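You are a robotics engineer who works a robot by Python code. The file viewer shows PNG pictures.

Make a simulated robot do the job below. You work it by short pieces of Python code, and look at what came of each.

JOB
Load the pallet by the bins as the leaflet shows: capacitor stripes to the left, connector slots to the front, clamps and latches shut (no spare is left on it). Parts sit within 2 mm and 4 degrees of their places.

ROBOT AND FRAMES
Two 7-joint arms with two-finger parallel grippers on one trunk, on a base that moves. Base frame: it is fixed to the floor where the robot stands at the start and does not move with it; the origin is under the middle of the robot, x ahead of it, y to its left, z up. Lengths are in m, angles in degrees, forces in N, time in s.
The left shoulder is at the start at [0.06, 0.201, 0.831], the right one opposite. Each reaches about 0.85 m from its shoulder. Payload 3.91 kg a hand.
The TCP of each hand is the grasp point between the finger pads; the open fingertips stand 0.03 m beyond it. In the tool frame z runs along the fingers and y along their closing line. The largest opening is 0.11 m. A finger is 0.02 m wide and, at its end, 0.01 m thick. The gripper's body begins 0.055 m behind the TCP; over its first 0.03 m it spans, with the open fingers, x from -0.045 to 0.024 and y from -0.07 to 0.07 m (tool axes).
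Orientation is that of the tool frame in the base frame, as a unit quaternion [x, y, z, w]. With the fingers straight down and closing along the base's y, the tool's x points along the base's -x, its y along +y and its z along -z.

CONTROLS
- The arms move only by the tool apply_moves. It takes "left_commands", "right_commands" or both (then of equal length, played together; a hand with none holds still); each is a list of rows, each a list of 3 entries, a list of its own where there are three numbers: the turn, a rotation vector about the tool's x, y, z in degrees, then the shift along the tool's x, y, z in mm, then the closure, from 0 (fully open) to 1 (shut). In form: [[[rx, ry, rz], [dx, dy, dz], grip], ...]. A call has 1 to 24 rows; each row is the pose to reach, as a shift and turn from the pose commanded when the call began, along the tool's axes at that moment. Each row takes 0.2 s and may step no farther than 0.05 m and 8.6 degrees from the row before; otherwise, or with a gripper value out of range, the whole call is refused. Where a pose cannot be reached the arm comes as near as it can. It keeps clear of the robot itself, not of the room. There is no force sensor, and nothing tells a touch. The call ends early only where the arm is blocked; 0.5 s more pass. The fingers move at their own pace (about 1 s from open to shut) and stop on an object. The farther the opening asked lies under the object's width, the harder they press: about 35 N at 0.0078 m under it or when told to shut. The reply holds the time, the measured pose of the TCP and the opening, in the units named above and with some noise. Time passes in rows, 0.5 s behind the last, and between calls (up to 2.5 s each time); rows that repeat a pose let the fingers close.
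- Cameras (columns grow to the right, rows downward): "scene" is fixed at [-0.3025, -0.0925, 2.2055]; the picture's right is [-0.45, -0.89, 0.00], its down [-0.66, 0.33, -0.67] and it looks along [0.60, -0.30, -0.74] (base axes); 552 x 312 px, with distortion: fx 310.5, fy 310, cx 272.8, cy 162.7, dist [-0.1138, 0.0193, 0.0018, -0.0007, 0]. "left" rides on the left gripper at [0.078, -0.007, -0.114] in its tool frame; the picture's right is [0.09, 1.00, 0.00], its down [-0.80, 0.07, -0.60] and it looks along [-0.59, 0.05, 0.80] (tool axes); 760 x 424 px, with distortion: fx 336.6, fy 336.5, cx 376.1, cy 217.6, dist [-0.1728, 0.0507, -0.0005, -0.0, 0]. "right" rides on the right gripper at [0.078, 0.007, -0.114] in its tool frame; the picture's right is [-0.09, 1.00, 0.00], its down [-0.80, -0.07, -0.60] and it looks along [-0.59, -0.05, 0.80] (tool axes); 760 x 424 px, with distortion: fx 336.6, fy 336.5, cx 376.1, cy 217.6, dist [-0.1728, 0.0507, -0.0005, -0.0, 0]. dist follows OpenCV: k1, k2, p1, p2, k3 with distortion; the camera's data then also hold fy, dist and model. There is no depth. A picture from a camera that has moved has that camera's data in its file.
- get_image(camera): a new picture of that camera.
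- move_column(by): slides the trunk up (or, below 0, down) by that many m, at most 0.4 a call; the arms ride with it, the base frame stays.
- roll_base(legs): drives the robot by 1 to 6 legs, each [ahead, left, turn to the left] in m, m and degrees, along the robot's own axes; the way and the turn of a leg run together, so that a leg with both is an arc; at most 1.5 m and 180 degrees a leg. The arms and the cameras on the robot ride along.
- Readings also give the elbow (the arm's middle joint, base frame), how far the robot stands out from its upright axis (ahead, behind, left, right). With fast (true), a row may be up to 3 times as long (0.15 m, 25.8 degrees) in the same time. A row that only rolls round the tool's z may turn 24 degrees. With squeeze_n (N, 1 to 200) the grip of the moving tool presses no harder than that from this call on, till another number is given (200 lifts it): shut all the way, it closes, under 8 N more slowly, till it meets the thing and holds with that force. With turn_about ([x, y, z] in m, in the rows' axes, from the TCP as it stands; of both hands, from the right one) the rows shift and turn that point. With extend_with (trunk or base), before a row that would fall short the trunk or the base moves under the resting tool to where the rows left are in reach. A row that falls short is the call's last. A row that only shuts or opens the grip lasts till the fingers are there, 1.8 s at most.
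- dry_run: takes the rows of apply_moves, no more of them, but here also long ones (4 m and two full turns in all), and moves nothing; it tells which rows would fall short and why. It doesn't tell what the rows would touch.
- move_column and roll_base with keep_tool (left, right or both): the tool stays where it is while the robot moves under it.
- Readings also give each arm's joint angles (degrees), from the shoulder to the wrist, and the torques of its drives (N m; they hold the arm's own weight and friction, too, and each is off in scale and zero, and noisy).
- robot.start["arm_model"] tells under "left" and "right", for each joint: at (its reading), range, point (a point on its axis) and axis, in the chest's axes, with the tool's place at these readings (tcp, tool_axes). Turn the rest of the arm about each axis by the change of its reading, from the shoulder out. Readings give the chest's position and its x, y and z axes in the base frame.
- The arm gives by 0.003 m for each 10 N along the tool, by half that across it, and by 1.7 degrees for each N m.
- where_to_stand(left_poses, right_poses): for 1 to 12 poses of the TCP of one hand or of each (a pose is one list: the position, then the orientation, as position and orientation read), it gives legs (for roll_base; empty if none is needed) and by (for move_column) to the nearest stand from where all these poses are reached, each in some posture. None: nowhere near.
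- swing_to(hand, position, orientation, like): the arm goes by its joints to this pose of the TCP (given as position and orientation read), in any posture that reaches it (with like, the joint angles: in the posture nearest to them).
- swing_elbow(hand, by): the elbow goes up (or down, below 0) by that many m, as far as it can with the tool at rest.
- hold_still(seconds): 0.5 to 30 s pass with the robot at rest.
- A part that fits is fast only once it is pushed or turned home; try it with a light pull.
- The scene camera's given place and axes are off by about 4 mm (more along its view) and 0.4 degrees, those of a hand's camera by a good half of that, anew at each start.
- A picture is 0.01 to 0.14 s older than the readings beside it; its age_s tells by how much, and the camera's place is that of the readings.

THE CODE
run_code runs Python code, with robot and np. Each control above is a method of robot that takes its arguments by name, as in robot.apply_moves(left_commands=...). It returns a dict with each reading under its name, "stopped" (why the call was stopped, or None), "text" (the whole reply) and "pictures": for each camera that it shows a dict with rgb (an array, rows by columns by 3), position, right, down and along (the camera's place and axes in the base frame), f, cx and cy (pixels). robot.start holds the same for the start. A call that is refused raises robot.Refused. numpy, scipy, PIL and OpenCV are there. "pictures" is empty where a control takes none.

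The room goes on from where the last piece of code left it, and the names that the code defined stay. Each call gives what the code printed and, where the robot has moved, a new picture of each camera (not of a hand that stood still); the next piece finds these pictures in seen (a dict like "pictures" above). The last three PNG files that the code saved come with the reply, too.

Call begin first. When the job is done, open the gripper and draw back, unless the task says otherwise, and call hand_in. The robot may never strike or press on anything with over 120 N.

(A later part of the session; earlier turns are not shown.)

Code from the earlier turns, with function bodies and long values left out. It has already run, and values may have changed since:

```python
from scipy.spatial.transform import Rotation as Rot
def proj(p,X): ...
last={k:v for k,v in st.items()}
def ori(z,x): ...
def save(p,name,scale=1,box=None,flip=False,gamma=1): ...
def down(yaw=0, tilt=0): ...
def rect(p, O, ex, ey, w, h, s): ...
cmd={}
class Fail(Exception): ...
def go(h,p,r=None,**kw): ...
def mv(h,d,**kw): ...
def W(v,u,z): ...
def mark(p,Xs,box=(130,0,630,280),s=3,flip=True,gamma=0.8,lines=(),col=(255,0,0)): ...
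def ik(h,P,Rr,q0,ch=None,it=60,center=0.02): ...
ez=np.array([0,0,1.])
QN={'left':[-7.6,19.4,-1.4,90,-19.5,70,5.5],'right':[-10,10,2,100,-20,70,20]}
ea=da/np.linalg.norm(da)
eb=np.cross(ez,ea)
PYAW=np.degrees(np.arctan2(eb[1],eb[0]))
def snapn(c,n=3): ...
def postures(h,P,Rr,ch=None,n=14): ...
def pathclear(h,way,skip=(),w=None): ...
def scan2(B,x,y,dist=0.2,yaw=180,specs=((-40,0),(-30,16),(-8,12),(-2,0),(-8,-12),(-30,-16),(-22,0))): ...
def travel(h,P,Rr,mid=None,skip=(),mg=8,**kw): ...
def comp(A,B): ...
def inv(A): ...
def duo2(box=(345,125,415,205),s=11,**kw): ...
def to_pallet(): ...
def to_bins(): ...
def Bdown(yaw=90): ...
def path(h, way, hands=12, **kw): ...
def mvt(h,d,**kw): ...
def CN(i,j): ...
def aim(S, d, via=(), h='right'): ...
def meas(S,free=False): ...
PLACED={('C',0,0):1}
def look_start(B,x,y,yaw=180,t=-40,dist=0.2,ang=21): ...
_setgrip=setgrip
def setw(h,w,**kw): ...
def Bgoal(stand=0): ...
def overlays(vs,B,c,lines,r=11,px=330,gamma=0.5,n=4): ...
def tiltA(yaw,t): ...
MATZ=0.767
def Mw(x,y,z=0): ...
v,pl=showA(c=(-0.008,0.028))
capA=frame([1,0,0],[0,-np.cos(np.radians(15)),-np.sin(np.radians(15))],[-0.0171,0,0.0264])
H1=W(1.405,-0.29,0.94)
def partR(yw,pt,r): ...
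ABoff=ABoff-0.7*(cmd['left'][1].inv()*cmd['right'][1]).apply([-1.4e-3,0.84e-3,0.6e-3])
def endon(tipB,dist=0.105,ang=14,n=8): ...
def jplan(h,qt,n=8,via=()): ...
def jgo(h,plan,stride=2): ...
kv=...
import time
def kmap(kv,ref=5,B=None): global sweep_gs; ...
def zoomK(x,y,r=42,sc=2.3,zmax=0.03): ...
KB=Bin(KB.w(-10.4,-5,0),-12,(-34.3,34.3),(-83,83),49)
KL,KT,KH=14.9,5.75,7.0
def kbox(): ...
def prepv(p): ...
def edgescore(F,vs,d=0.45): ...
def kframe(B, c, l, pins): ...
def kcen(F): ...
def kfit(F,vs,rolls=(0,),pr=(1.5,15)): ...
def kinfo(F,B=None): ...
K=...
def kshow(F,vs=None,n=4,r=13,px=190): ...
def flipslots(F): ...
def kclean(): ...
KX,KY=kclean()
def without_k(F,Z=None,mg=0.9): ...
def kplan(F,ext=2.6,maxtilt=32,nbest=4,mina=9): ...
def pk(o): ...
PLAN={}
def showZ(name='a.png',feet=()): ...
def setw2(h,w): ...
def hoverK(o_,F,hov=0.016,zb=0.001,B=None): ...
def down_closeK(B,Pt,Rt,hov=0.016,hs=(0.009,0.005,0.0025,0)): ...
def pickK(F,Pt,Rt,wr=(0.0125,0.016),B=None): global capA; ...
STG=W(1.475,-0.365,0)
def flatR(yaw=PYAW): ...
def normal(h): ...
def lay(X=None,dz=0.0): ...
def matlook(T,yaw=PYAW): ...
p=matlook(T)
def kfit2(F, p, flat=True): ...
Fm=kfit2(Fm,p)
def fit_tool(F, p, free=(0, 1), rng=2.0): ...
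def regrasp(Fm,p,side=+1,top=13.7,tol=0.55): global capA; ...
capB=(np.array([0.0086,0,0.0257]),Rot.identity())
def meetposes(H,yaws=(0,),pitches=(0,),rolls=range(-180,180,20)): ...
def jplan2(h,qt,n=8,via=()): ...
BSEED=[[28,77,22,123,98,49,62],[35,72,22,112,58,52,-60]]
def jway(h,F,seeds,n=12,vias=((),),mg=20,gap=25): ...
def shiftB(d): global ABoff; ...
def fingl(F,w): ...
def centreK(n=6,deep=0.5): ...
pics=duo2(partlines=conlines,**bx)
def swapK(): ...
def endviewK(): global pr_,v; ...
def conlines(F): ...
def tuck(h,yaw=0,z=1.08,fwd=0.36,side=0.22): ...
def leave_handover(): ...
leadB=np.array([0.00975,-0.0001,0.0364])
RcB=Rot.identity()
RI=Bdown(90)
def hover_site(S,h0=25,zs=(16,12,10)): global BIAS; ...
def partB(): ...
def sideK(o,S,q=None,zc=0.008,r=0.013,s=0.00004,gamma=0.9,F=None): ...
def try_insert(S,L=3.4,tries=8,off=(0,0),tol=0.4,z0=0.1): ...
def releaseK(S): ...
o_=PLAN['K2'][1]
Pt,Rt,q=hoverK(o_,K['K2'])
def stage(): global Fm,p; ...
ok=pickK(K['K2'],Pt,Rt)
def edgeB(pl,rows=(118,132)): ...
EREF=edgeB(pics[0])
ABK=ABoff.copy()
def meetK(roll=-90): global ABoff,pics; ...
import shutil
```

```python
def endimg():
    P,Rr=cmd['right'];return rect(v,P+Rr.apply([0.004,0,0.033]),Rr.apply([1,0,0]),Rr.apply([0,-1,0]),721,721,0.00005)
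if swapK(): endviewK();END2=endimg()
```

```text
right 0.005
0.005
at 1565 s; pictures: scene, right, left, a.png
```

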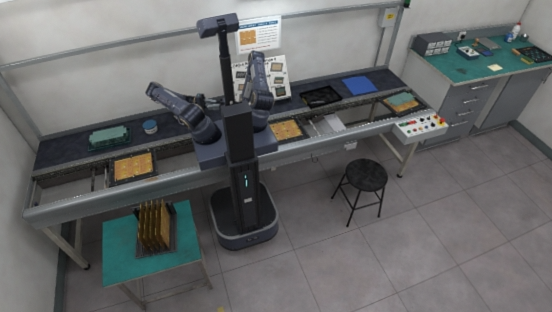

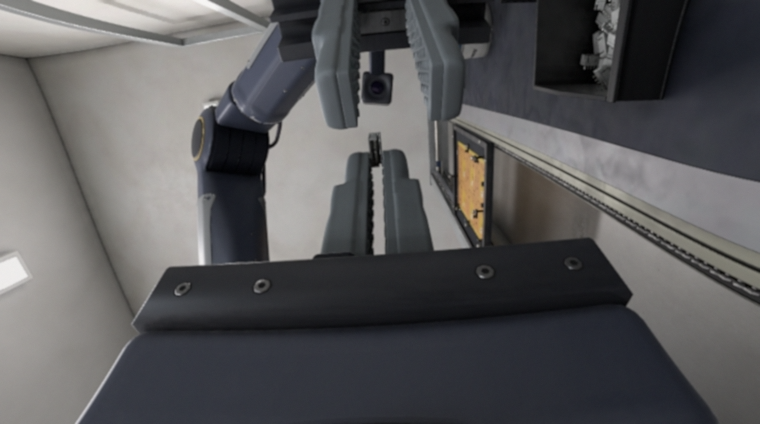

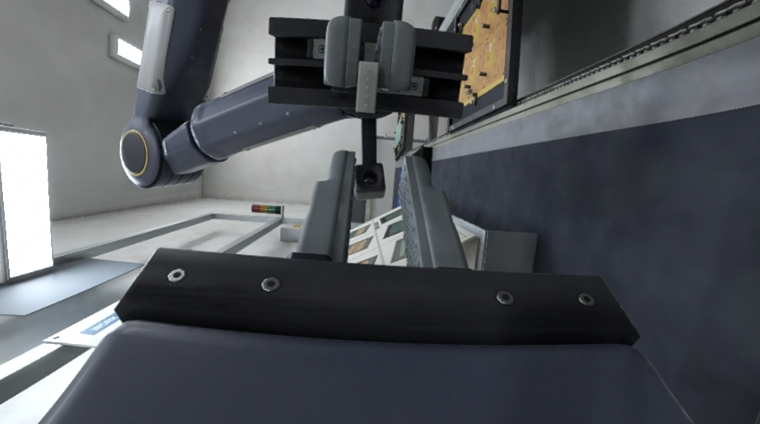

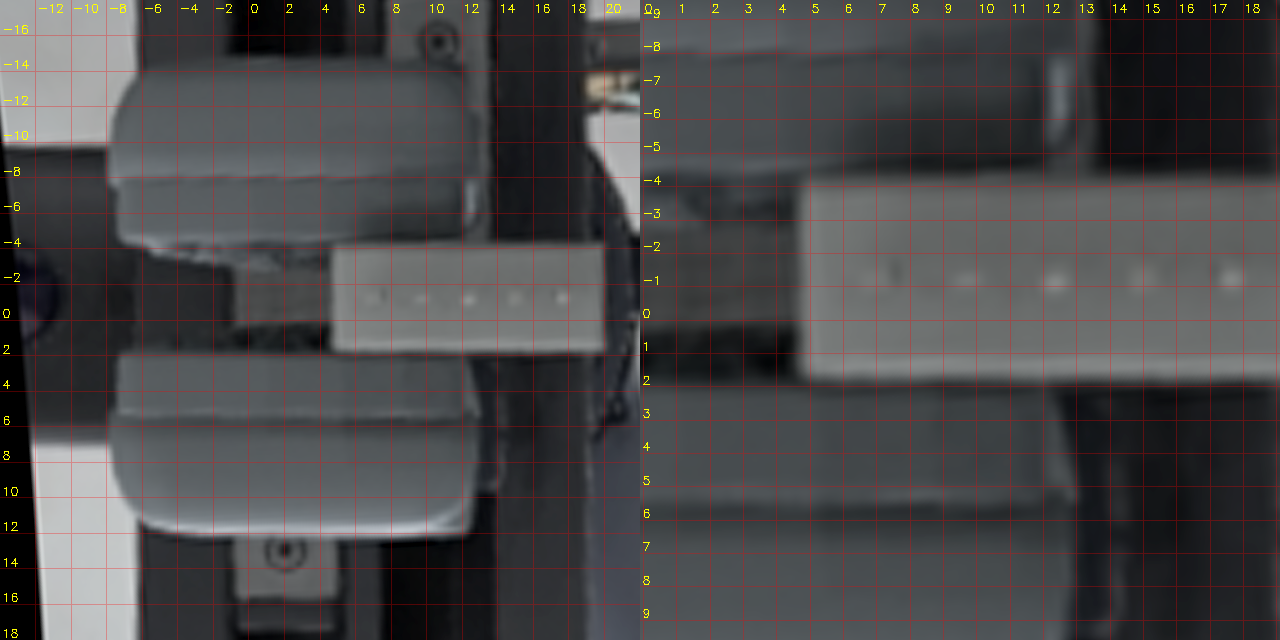

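```python
def put(S,x,tries=12):
    global leadB,RcB,RI,q
    leadB=np.array([x*1e-3+0.00008,-0.0001,0.0361]);RcB=Rot.identity();RI=Bdown(90)
    leave_handover();print(last['right_width']);to_pallet()
    hover_site(S,zs=(16,12,9,6,3.5))
    aim(S,[0,0.9,2]);aim(S,[0,0.9,-1.2]);e,Rm,q=meas(S);print('touch',e.round(2));z0=float(np.clip(e[2],-0.6,0.7))
    e,q=try_insert(S,z0=z0,tries=tries)
    save(mark(q,[],box=(345,110,425,191),s=6,flip=False),'b.png');return e,z0
S=CN(-1,0);e,z0=put(S,10.0)
```

```text
0.005
arrive [ 1.79 -0.14 26.15] [-0.2   0.25  0.11] 83
[ 0.65  1.37 16.42] [-0.06  0.06 -0.12] 82
[-0.02 -0.29 11.62] [-0.11  0.1  -0.14] 81
[-0.95  0.55  8.5 ] [-0.1   0.14 -0.09] 82
[ 0.13 -0.09  5.84] [-0.11  0.11 -0.11] 81
[0.33 0.53 3.55] [-0.1   0.08 -0.11] 81
touch [-0.55  0.97  0.41]
down [-0.04 -0.09 -0.6 ] [-0.1   0.07 -0.11]
   on [ 0.19  0.38 -2.33]
   seat [-0.29  0.36 -2.95] [-0.12  0.07 -0.12]
at 1598 s; pictures: scene, right, left, b.png
```

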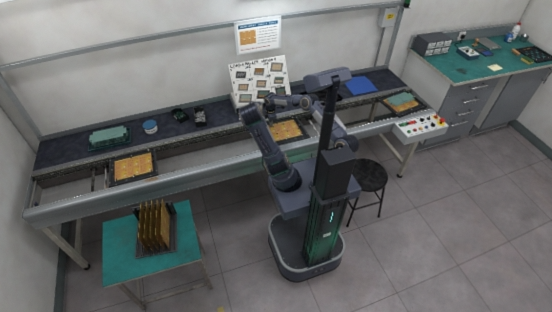

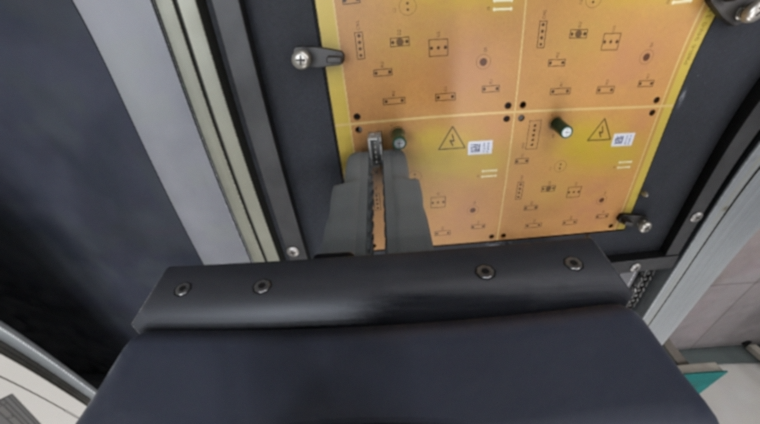

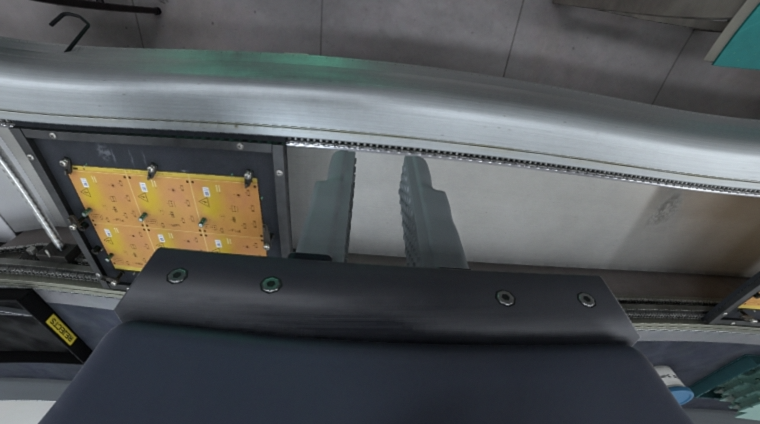

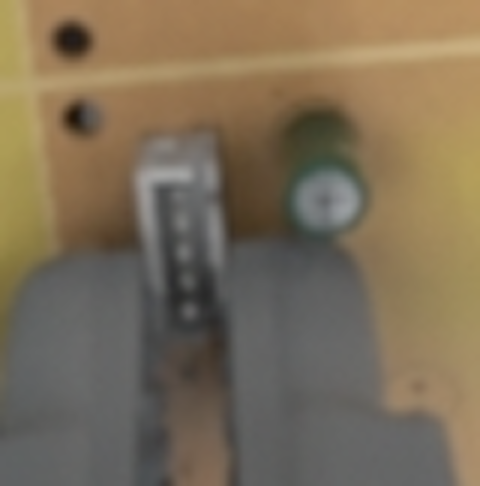

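```python
print(last['right_width'])
e,Rm,q=meas(S);print(e.round(2))
def releaseK(S):
    print(_setgrip('right',w=0.0095));aim(S,[-1,0,30],via=[[-0.6,0,-1],[-0.8,0,4],[-1,0,12]])
    e,Rm,q=meas(S);F=(S+KH*1e-3*ez,ori(-ez,ea))
    return np.hstack([overlays([q],KB,KB.c(S+0.004*ez-0.004*eb),L,r=15,px=420,gamma=0.8,n=1) for L in(conlines(F),[])])
if e[2]<-2.7:
    save(releaseK(S),'a.png');PLACED[('K',-1,0)]=1
```

```text
0.005
[-0.29  0.36 -2.96]
0.0095
at 1601 s; pictures: scene, right, a.png
```

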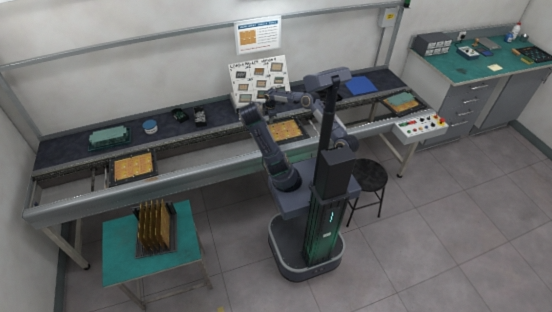

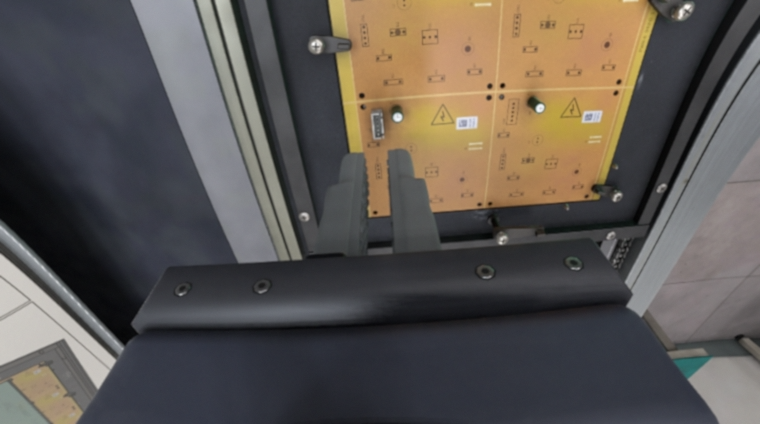

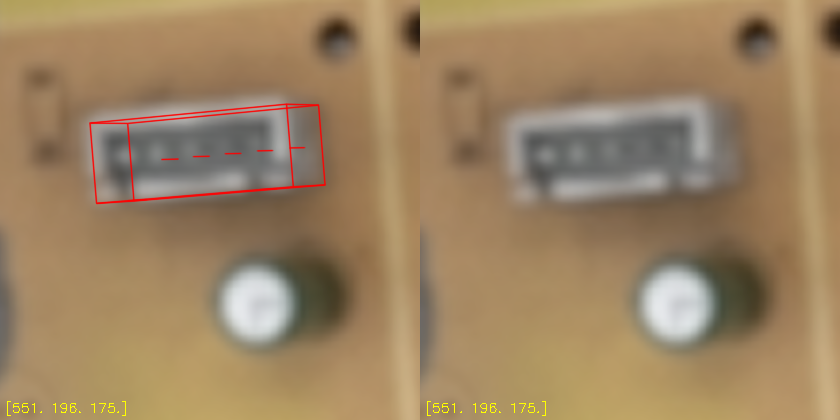

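```python
def back_to_bins():
    mv('right',[0,0,0.08]);tuck('left');tuck('right');to_bins()
def rescan():
    global kv,KX,KY
    setw('left',0.11);look_start(KB,0,0,t=-22,dist=0.26);kv=[]
    for y in(-45,0,45): kv+=scan2(KB,0,y,dist=0.225,specs=((-36,0),(-24,11),(-10,0),(-24,-11),(-22,0)))
    print(len(kv));kmap(kv,ref=int(np.argmin([np.linalg.norm(KB.c(p['position'])[:2]) for p in kv])));KX,KY=kclean()
    save(zoomK(0,-38,sc=2.1),'a.png');save(zoomK(0,42,sc=2.1),'b.png')
back_to_bins();rescan();print(last['left_joint angles'])
```

```text
15
refine tracks 122 rms 0.24 max shift 1.6
33.897438287734985
[-47.4, 66.7, -47.3, 130.3, 140.3, 27.3, 58.3]
at 1646 s; pictures: scene, right, left, a.png, b.png
```

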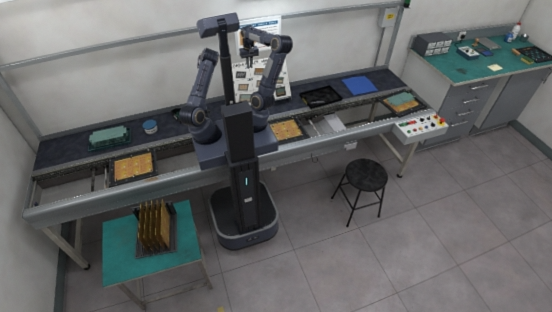

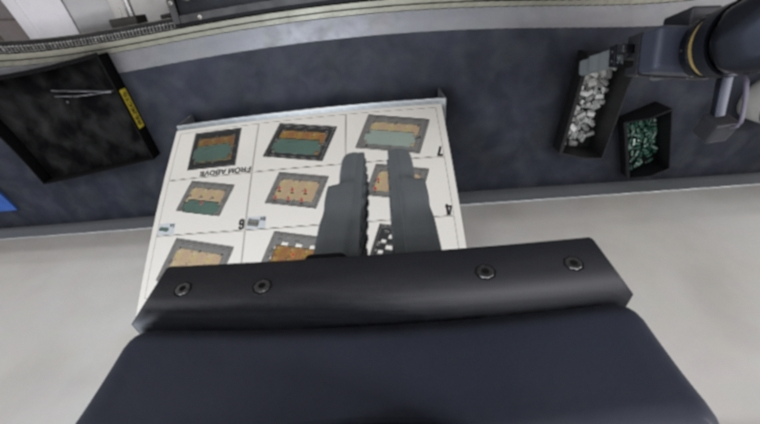

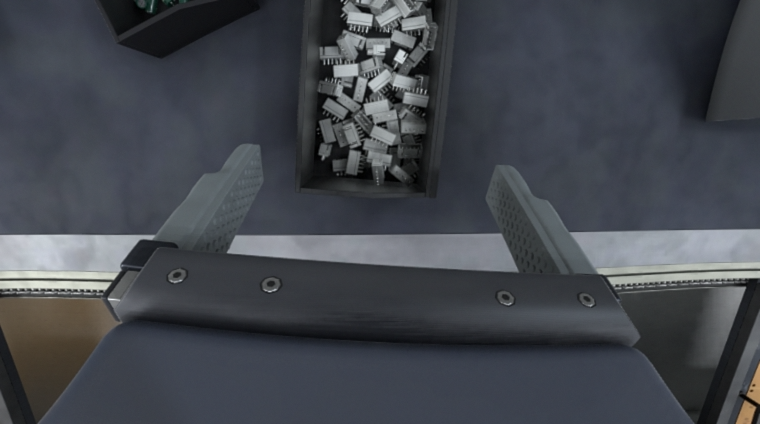

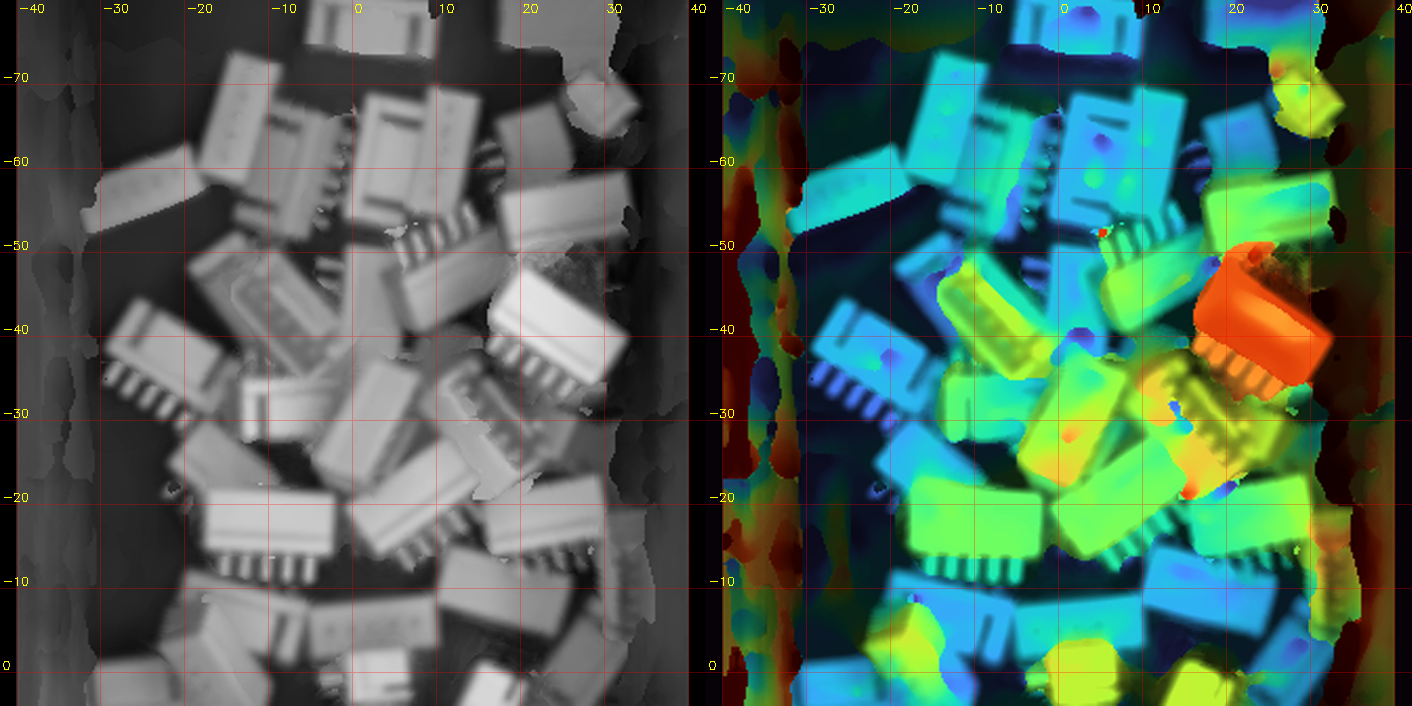

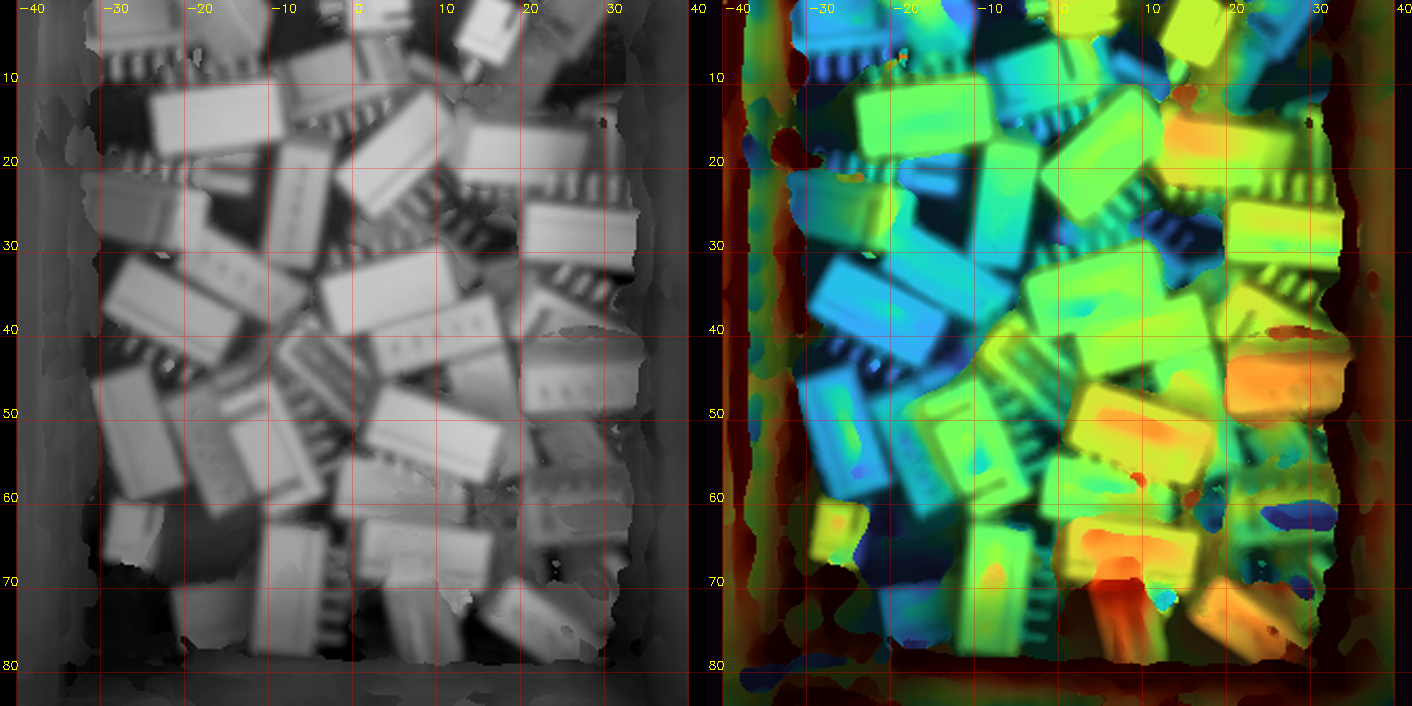

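```python
for k in('K2','K3','s3'): K.pop(k,None)
K['N1']=kframe(KB,(-16.3,14,11),(1,-0.12,0),(-0.12,-1,0));K['N2']=kframe(KB,(7.5,-21,11.5),(0.83,-0.55,0),(0.55,0.83,0));K['s4']=kframe(KB,(-26.3,63.3,10),(0,0,1),(0.1,1,0))
K['N3']=kframe(KB,(-17,0,10),(0.45,0.75,-0.5),(-0.85,0.5,0));K['N4']=kframe(KB,(4.5,34.5,12),(0.96,-0.28,0),(-0.28,-0.96,0))
t0=time.time()
for k in K:
    K[k],s=kfit(K[k],KB.vs,rolls=(0,) if k[0]!='N' else(-20,10));PLAN[k]=kplan(K[k],maxtilt=36,nbest=8);print(k,round(s,2),kinfo(K[k]))
    for o_ in PLAN[k][:4:2]: print('   ',pk(o_))
print(time.time()-t0)
```

```text
k 0.75 c [27.8, 45.8, 18.5] len [1.0, -0.04, 0.04] slots [-0.04, -1.0, 0.02] pins [-0.04, 0.02, 1.0]
    {'cost': -10.5, 'ax': 'T', 'w': 8.3, 'area': 16.5, 'dep': 5.5, 'pen': 0.7, 'pen2': 1.7, 'wc': 1.9, 'tilt': 1.0, 'dx': 6.0, 'dz': -2.0, 'yaw': -88.0}
    {'cost': -8.4, 'ax': 'T', 'w': 8.3, 'area': 15.0, 'dep': 5.5, 'pen': 0.8, 'pen2': 1.8, 'wc': 2.8, 'tilt': 1.0, 'dx': 7.0, 'dz': -2.0, 'yaw': -88.0}
l 0.62 c [-7.7, -42.0, 12.7] len [0.65, 0.76, 0.06] slots [-0.63, 0.58, -0.52] pins [0.43, -0.3, -0.85]
s1 0.75 c [3.0, 1.1, 9.4] len [0.01, -0.07, 1.0] slots [-0.06, -1.0, -0.07] pins [-1.0, 0.06, 0.01]
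    {'cost': -13.9, 'ax': 'T', 'w': 8.3, 'area': 17.5, 'dep': 7.0, 'pen': 0.0, 'pen2': 0.0, 'wc': 20.0, 'tilt': 4.0, 'dx': 6.0, 'dz': -5.0, 'yaw': -86.0}
    {'cost': -13.9, 'ax': 'T', 'w': 8.3, 'area': 17.5, 'dep': 7.0, 'pen': 0.0, 'pen2': 0.0, 'wc': 21.0, 'tilt': 4.0, 'dx': 5.0, 'dz': -5.0, 'yaw': -86.0}
s2 0.83 c [16.6, 3.5, 10.1] len [-0.01, -0.0, 1.0] slots [-0.88, -0.48, -0.01] pins [-0.48, 0.88, -0.0]
K4 0.83 c [9.5, 51.8, 16.2] len [-0.93, -0.35, -0.09] slots [0.06, 0.09, -0.99] pins [-0.35, 0.93, 0.06]
    {'cost': 5.1, 'ax': 'L', 'w': 17.5, 'area': 16.8, 'dep': -11.5, 'pen': 0.0, 'pen2': 0.8, 'wc': 2.6, 'tilt': 30.0, 'dx': -8.0, 'dz': 0.0, 'yaw': -18.0}
    {'cost': 5.8, 'ax': 'L', 'w': 17.5, 'area': 19.2, 'dep': -10.7, 'pen': 0.2, 'pen2': 1.2, 'wc': 2.8, 'tilt': 30.0, 'dx': -7.0, 'dz': 0.0, 'yaw': -18.0}
K1 0.9 c [24.6, -41.4, 24.3] len [-0.83, -0.56, -0.02] slots [0.15, -0.18, -0.97] pins [-0.54, 0.81, -0.24]
K5 0.88 c [-9.9, -17.7, 11.0] len [1.0, 0.03, 0.01] slots [-0.01, -0.0, 1.0] pins [-0.03, 1.0, 0.0]
K6 0.78 c [5.7, 18.4, 11.8] len [0.71, -0.7, -0.03] slots [0.01, -0.03, 1.0] pins [0.7, 0.71, 0.02]
u 0.68 c [1.4, -29.6, 14.6] len [0.44, -0.88, -0.19] slots [0.03, -0.19, 0.98] pins [0.9, 0.44, 0.06]
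    {'cost': 21.3, 'ax': 'L', 'w': 17.5, 'area': 10.2, 'dep': -12.6, 'pen': 1.2, 'pen2': 2.2, 'wc': 4.6, 'tilt': 23.0, 'dx': 8.0, 'dz': -1.0, 'yaw': -121.0}
m 0.72 c [15.7, -29.1, 15.2] len [0.63, 0.78, 0.0] slots [-0.63, 0.51, 0.58] pins [-0.45, 0.37, -0.81]
    {'cost': 11.2, 'ax': 'L', 'w': 17.5, 'area': 12.2, 'dep': -15.3, 'pen': 1.1, 'pen2': 2.1, 'wc': 2.1, 'tilt': 0.0, 'dx': -7.0, 'dz': -1.0, 'yaw': 129.0}
    {'cost': 12.2, 'ax': 'L', 'w': 17.5, 'area': 10.8, 'dep': -14.7, 'pen': 1.1, 'pen2': 2.1, 'wc': 2.9, 'tilt': 0.0, 'dx': -8.0, 'dz': -1.0, 'yaw': 129.0}
q 0.82 c [-9.7, 53.4, 12.0] len [0.39, 0.92, 0.09] slots [-0.01, 0.1, -1.0] pins [0.92, -0.39, -0.04]
    {'cost': 15.0, 'ax': 'L', 'w': 17.5, 'area': 10.5, 'dep': -12.0, 'pen': 0.9, 'pen2': 1.9, 'wc': 3.1, 'tilt': 30.0, 'dx': -8.0, 'dz': -1.0, 'yaw': 110.0}
p 0.84 c [-6.1, 23.2, 7.7] len [0.17, -0.93, 0.34] slots [-0.98, -0.2, -0.06] pins [-0.12, 0.32, 0.94]
i 0.77 c [19.5, 17.6, 14.0] len [0.9, 0.1, -0.41] slots [0.35, 0.38, 0.85] pins [-0.25, 0.92, -0.31]
N1 0.85 c [-16.3, 13.8, 11.2] len [0.98, -0.14, -0.11] slots [-0.12, -0.06, -0.99] pins [-0.14, -0.99, 0.07]
N2 0.75 c [7.0, -20.4, 10.7] len [0.82, -0.58, -0.01] slots [-0.06, -0.11, 0.99] pins [0.58, 0.81, 0.12]
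s4 0.85 c [-26.0, 63.5, 9.9] len [-0.02, -0.02, 1.0] slots [-1.0, -0.03, -0.02] pins [-0.03, 1.0, 0.02]
N3 0.62 c [-16.5, -0.6, 10.0] len [0.5, 0.73, -0.47] slots [0.16, 0.45, 0.88] pins [-0.85, 0.51, -0.11]
N4 0.73 c [4.3, 34.2, 10.9] len [0.96, -0.28, -0.05] slots [-0.08, -0.11, -0.99] pins [-0.27, -0.95, 0.13]
47.65254092216492
at 1646 s; pictures: none, as the robot has not moved
```

```python
F=K['s1'];c=kcen(F)
vs_=[p for p in KB.vs if (lambda uv:15<uv[0]<745 and 15<uv[1]<235)(proj(p,[c])[0])]
ch=[max(vs_,key=lambda p:(p['position']-c)@d) for d in(-KB.e1,KB.e1,-KB.e2,KB.e2)]
r1=overlays(ch,KB,KB.c(c+0.004*ez),[],r=10,px=300,gamma=0.9,n=4)
c=kcen(K['k']);vs_=[p for p in KB.vs if (lambda uv:15<uv[0]<745 and 15<uv[1]<235)(proj(p,[c])[0])]
ch=[max(vs_,key=lambda p:(p['position']-c)@d) for d in(-KB.e1,KB.e1,-KB.e2,KB.e2)]
r2=overlays(ch,KB,KB.c(c),[],r=10,px=300,gamma=0.9,n=4)
save(np.vstack([r1,r2]),'a.png')
F=flipslots(K['s1']);print(kinfo(F))
for o_ in kplan(F,maxtilt=36,nbest=10): print(pk(o_))
```

```text
c [3.0, 1.1, 9.4] len [-0.01, 0.07, -1.0] slots [0.06, 1.0, 0.07] pins [-1.0, 0.06, 0.01]
{'cost': 1.1, 'ax': 'T', 'w': 8.3, 'area': 17.5, 'dep': -0.4, 'pen': 0.0, 'pen2': 0.0, 'wc': 20.0, 'tilt': 4.0, 'dx': -6.0, 'dz': -5.0, 'yaw': 94.0}
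{'cost': 1.1, 'ax': 'T', 'w': 8.3, 'area': 17.5, 'dep': -0.4, 'pen': 0.0, 'pen2': 0.0, 'wc': 20.0, 'tilt': 4.0, 'dx': 6.0, 'dz': -5.0, 'yaw': -86.0}
{'cost': 1.1, 'ax': 'T', 'w': 8.3, 'area': 17.5, 'dep': -1.4, 'pen': 0.0, 'pen2': 0.0, 'wc': 21.0, 'tilt': 4.0, 'dx': -5.0, 'dz': -5.0, 'yaw': 94.0}
{'cost': 1.1, 'ax': 'T', 'w': 8.3, 'area': 17.5, 'dep': -1.4, 'pen': 0.0, 'pen2': 0.0, 'wc': 21.0, 'tilt': 4.0, 'dx': 5.0, 'dz': -5.0, 'yaw': -86.0}
{'cost': 1.1, 'ax': 'T', 'w': 8.3, 'area': 17.5, 'dep': -4.4, 'pen': 0.0, 'pen2': 0.0, 'wc': 22.4, 'tilt': 4.0, 'dx': -2.0, 'dz': -5.0, 'yaw': 94.0}
{'cost': 1.1, 'ax': 'T', 'w': 8.3, 'area': 17.5, 'dep': -4.4, 'pen': 0.0, 'pen2': 0.0, 'wc': 22.4, 'tilt': 4.0, 'dx': 2.0, 'dz': -5.0, 'yaw': -86.0}
{'cost': 1.1, 'ax': 'T', 'w': 8.3, 'area': 17.5, 'dep': -3.4, 'pen': 0.0, 'pen2': 0.0, 'wc': 23.0, 'tilt': 4.0, 'dx': -3.0, 'dz': -5.0, 'yaw': 94.0}
{'cost': 1.1, 'ax': 'T', 'w': 8.3, 'area': 17.5, 'dep': -3.4, 'pen': 0.0, 'pen2': 0.0, 'wc': 23.0, 'tilt': 4.0, 'dx': 3.0, 'dz': -5.0, 'yaw': -86.0}
{'cost': 1.1, 'ax': 'T', 'w': 8.3, 'area': 17.5, 'dep': -2.4, 'pen': 0.0, 'pen2': 0.0, 'wc': 22.0, 'tilt': 4.0, 'dx': -4.0, 'dz': -5.0, 'yaw': 94.0}
{'cost': 1.1, 'ax': 'T', 'w': 8.3, 'area': 17.5, 'dep': -2.4, 'pen': 0.0, 'pen2': 0.0, 'wc': 22.0, 'tilt': 4.0, 'dx': 4.0, 'dz': -5.0, 'yaw': -86.0}
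at 1646 s; pictures: a.png
```

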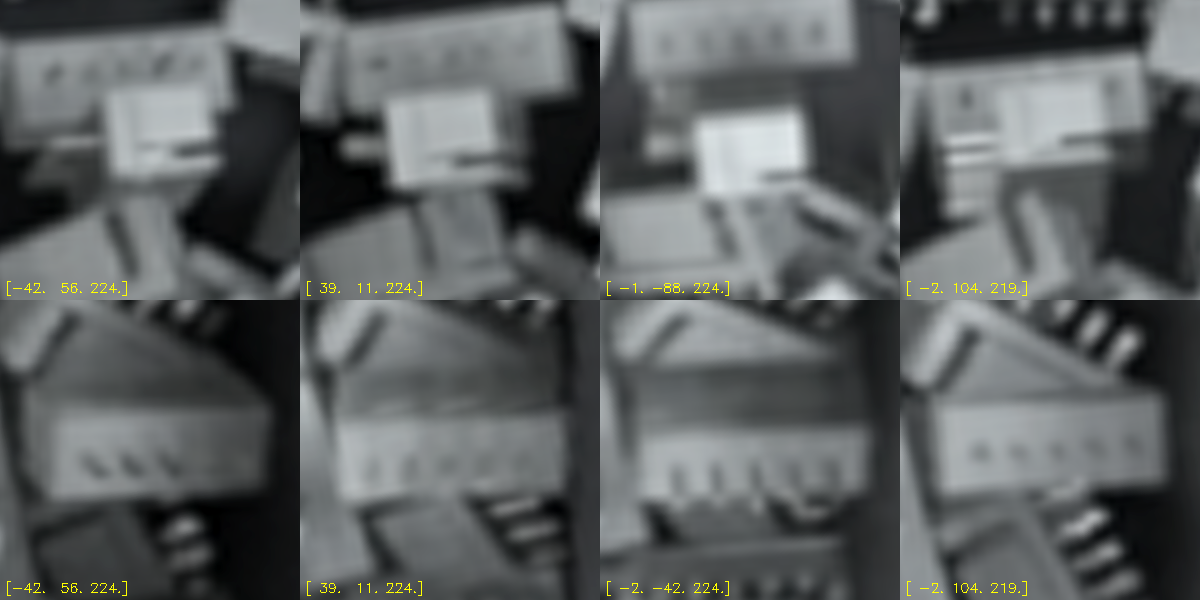

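```python
K['s1']=F
def left_normal():
    if not normal('left'):
        mv('left',[0,0,0.04]);Pn=W(1.36,-0.2,1.06);go('left',Pn);qt,e,_=ik('left',Pn,down(PYAW,0),np.array(QN['left']));pl_=jplan('left',qt,14);print(min(x[2] for x in pl_),min(x[3] for x in pl_));jgo('left',pl_)
try: tuck('left')
except Fail as e: print(e);left_normal()
print(last['left_joint angles'])
for o_ in PLAN['K4']: print(pk(o_),round(o_['R'].apply([0,0,1])@KB.e2,2))
o_=PLAN['K4'][0];o_['w']=17.8
Pt,Rt,q=hoverK(o_,K['K4'],zb=0.0007);print(last['left_joint angles'])
```

```text
[-63.1, 17.8, -65.7, 118.0, -4.6, 54.1, 1.2]
{'cost': 5.1, 'ax': 'L', 'w': 17.5, 'area': 16.8, 'dep': -11.5, 'pen': 0.0, 'pen2': 0.8, 'wc': 2.6, 'tilt': 30.0, 'dx': -8.0, 'dz': 0.0, 'yaw': -18.0} -0.44
{'cost': 5.1, 'ax': 'L', 'w': 17.5, 'area': 16.8, 'dep': -11.5, 'pen': 0.0, 'pen2': 0.8, 'wc': 2.6, 'tilt': 30.0, 'dx': 8.0, 'dz': 0.0, 'yaw': 162.0} -0.44
{'cost': 5.8, 'ax': 'L', 'w': 17.5, 'area': 19.2, 'dep': -10.7, 'pen': 0.2, 'pen2': 1.2, 'wc': 2.8, 'tilt': 30.0, 'dx': -7.0, 'dz': 0.0, 'yaw': -18.0} -0.44
{'cost': 5.8, 'ax': 'L', 'w': 17.5, 'area': 19.2, 'dep': -10.7, 'pen': 0.2, 'pen2': 1.2, 'wc': 2.8, 'tilt': 30.0, 'dx': 7.0, 'dz': 0.0, 'yaw': 162.0} -0.44
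{'cost': 6.8, 'ax': 'L', 'w': 17.5, 'area': 12.2, 'dep': -11.7, 'pen': 0.0, 'pen2': 0.3, 'wc': 2.4, 'tilt': 21.0, 'dx': -7.0, 'dz': -1.0, 'yaw': -19.0} -0.29
{'cost': 6.8, 'ax': 'L', 'w': 17.5, 'area': 12.2, 'dep': -11.7, 'pen': 0.0, 'pen2': 0.3, 'wc': 2.4, 'tilt': 21.0, 'dx': 7.0, 'dz': -1.0, 'yaw': 161.0} -0.29
{'cost': 7.3, 'ax': 'L', 'w': 17.5, 'area': 17.0, 'dep': -2.6, 'pen': 0.8, 'pen2': 1.8, 'wc': 1.8, 'tilt': 21.0, 'dx': 9.0, 'dz': 1.0, 'yaw': -22.0} 0.35
{'cost': 7.3, 'ax': 'L', 'w': 17.5, 'area': 17.0, 'dep': -2.6, 'pen': 0.8, 'pen2': 1.8, 'wc': 1.8, 'tilt': 21.0, 'dx': -9.0, 'dz': 1.0, 'yaw': 158.0} 0.35
w 0.0176
  servo3 [ 0.11 -1.76 -0.93] 14
  servo3 [ 0.33 -0.3   0.74] 10
  servo3 [ 0.53  0.72 -0.56] 10
[38.1, 62.3, 30.4, 126.2, 31.6, -33.4, -88.2]
at 1664 s; pictures: scene, left, a.png
```

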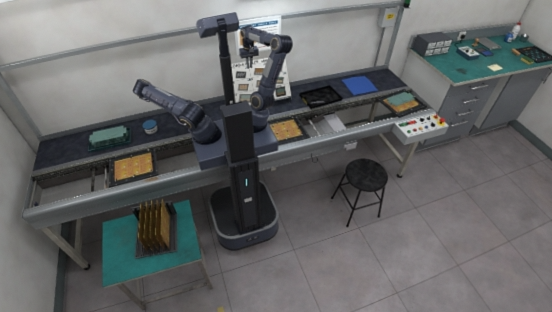

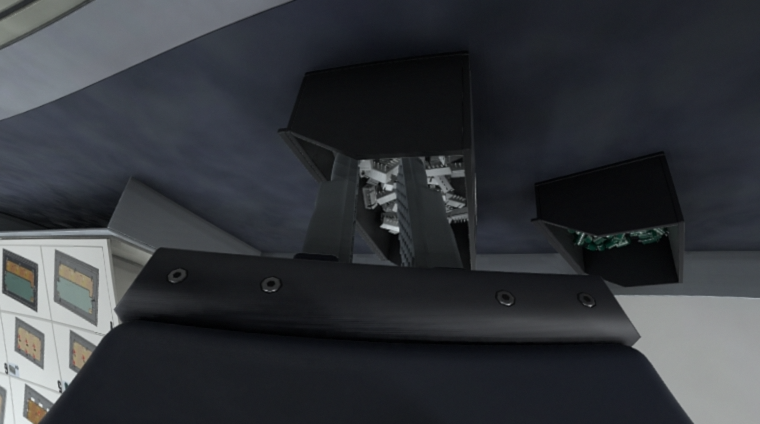

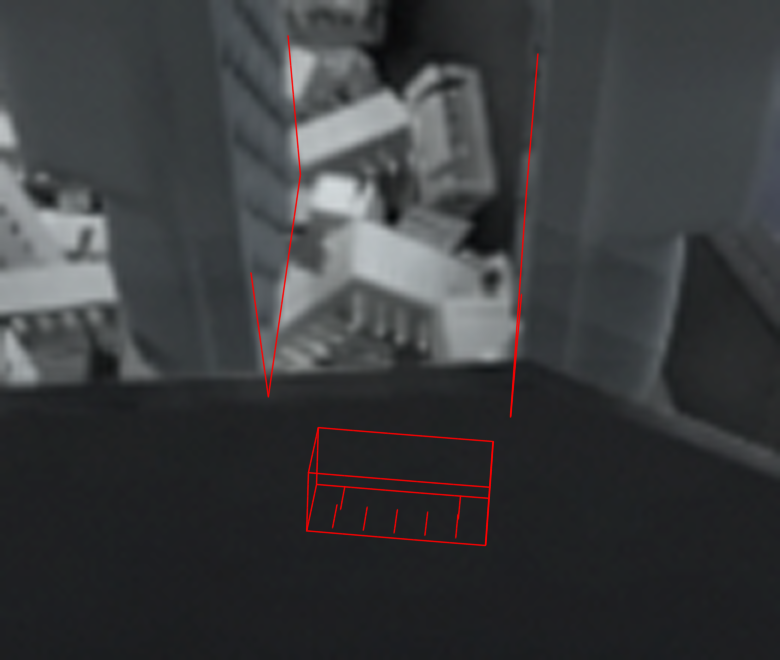

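```python
mvt('left',[0,0,-70],step=0.02);mv('left',[0,0,0.06])
try: tuck('left')
except Fail as e: print(e);left_normal()
print(last['left_joint angles'])
o_=PLAN['K4'][1];o_['w']=17.8
print([(m,q.round().tolist()) for m,q in postures('left',o_['P'],o_['R'])])
Pt,Rt,q=hoverK(o_,K['K4'],zb=0.0007);print(last['left_joint angles'])
```

```text
[-49.2, 11.9, -47.7, 118.3, -13.8, 55.0, 10.2]
[(28, [-41.0, 86.0, -55.0, 124.0, -43.0, -60.0, -131.0]), (28, [33.0, 63.0, 24.0, 124.0, 24.0, -31.0, 102.0]), (25, [-28.0, 73.0, -41.0, 124.0, 139.0, 46.0, 31.0]), (22, [49.0, 73.0, 41.0, 124.0, -142.0, 42.0, -106.0])]
w 0.0176
  servo3 [ 0.27 -0.22 -1.28] 114
  servo3 [-0.03  0.91  1.16] 100
  servo3 [-0.66 -0.88 -0.73] 102
[-20.4, 63.7, -32.7, 126.9, 142.6, 39.4, 18.0]
at 1681 s; pictures: scene, left, a.png
```

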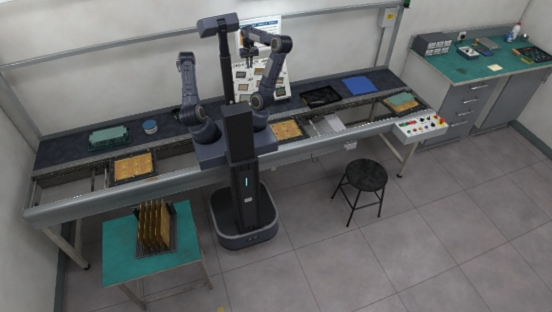

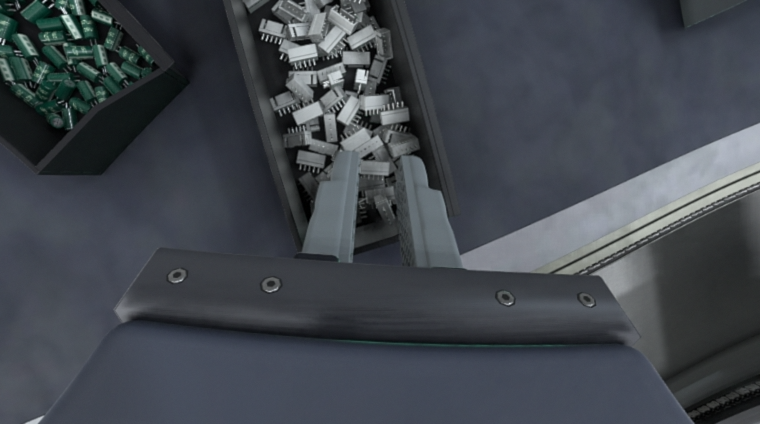

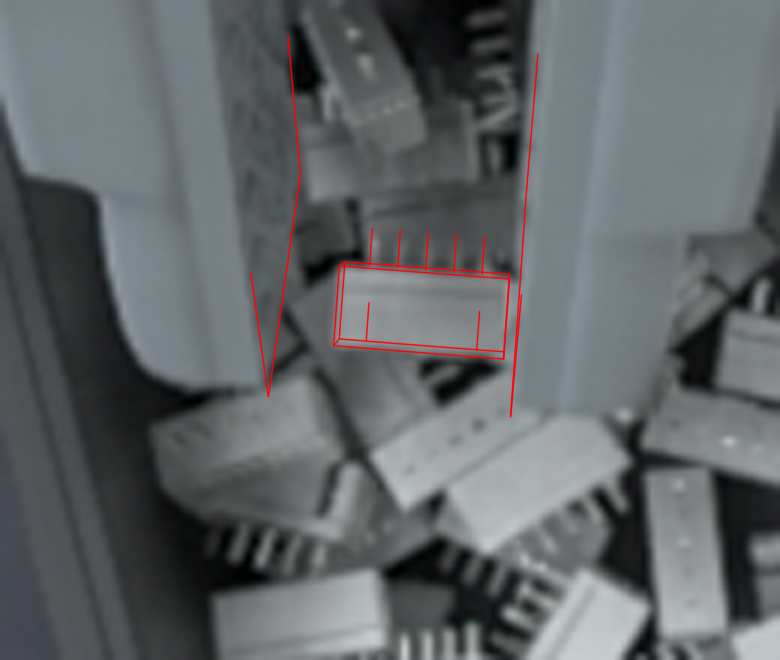

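```python
def lay(X=None,dz=0.0):
    X=STG if X is None else X
    mv('left',[0,0,0.05])
    if not normal('left'):
        try: tuck('left')
        except Fail as e: print(e);left_normal()
    Rr=flatR();T=np.r_[X[:2],MATZ+KT/2e3+dz];P=T-Rr.apply(kcen(capA))
    travel('left',P+[0,0,0.06],Rr,mid=[*P[:2],0.92]);c=pathclear('left',[(P,Rr)]);print({k:round(v) for k,v in c.items()},last['left_width'])
    path('left',[(P+[0,0,0.006],Rr)],step=0.015);path('left',[(P,Rr)],step=0.002,free=False)
    setw('left',0.022,squeeze_n=30);mv('left',[0,0,0.012],step=0.004,free=False)
    return T
ok=pickK(K['K4'],Pt,Rt);print(ok,kcen(capA)*1e3)
if ok: stage()
```

```text
servo3 [-0.66 -0.88 -0.73] 102
  servo3 [ 0.3  -1.07 -0.22] 98
  servo3 [ 0.65  0.61 -0.65] 99
  servo3 [-0.15  0.19  0.53] 95
  servo3 [ 0.45 -0.38 -0.22] 92
w 0.0143
0.0143
True [-8.0205 -0.     31.0911]
{'wall': 63, 'jar': 386, 'leaflet': 60, 'table': 4, 'CB': 142, 'KB': 50} 0.0143
fit [ 1.64  1.1  -0.03] 0.96
at 1706 s; pictures: scene, left, a.png, b.png
```

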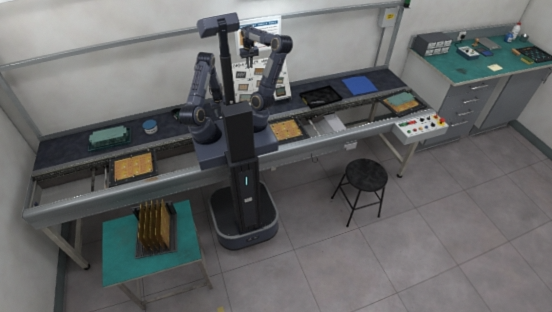

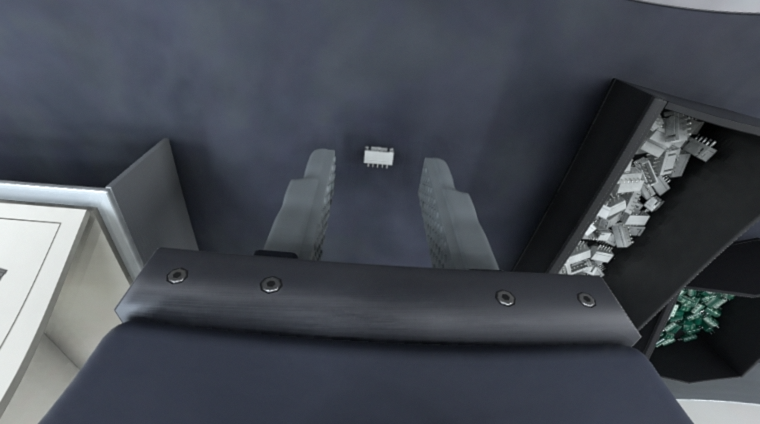

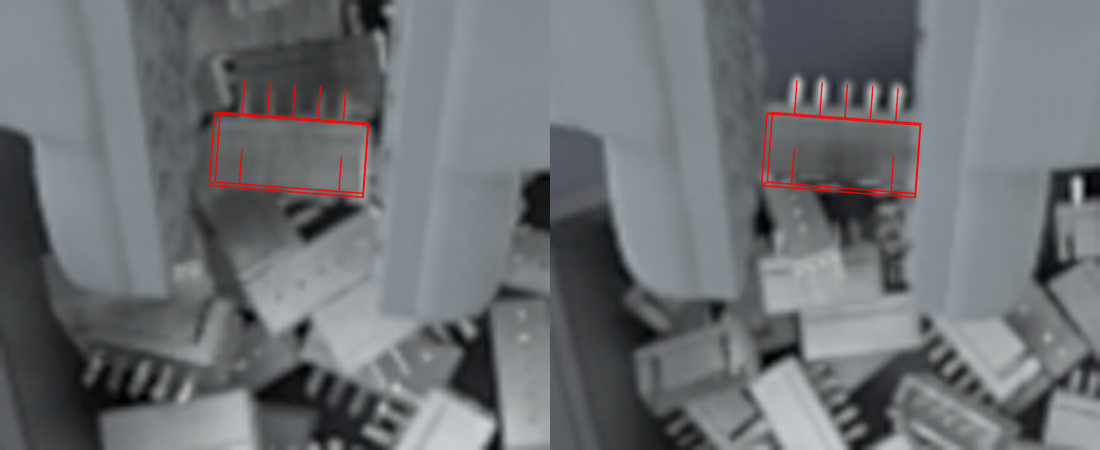

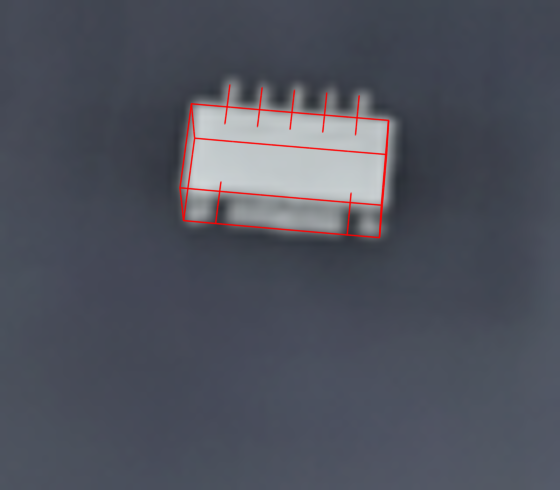

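```python
def handK():
    regrasp(Fm,p);meetK();u,c=edgeB(pics[0]);xk=9.75+(u-EREF[0])/2.5;print('x',round(xk,2));shutil.copy('a.png','b.png')
    if 8.8<xk<10.6 and c>15 and swapK(): endviewK()
    return xk
xk=handK()
```

```text
off [ 1.49 -0.14  0.15] 0.97
off [ 0.77 -1.   -0.24] 0.96
off [ 0.08 -0.47 -0.03] 0.97
w 0.0139 0.0139 held [-0.11 -0.36 -0.26] 0.93
[13.6647  0.     26.675 ]
x 1.53 32 fit [ 0.34 -0.21 -0.24] 0.74
x -0.33 41 fit [-0.04  0.03 -0.13] 0.74
x 9.17
right 0.0048
0.0048
at 1742 s; pictures: scene, right, left, b.png, a.png
```

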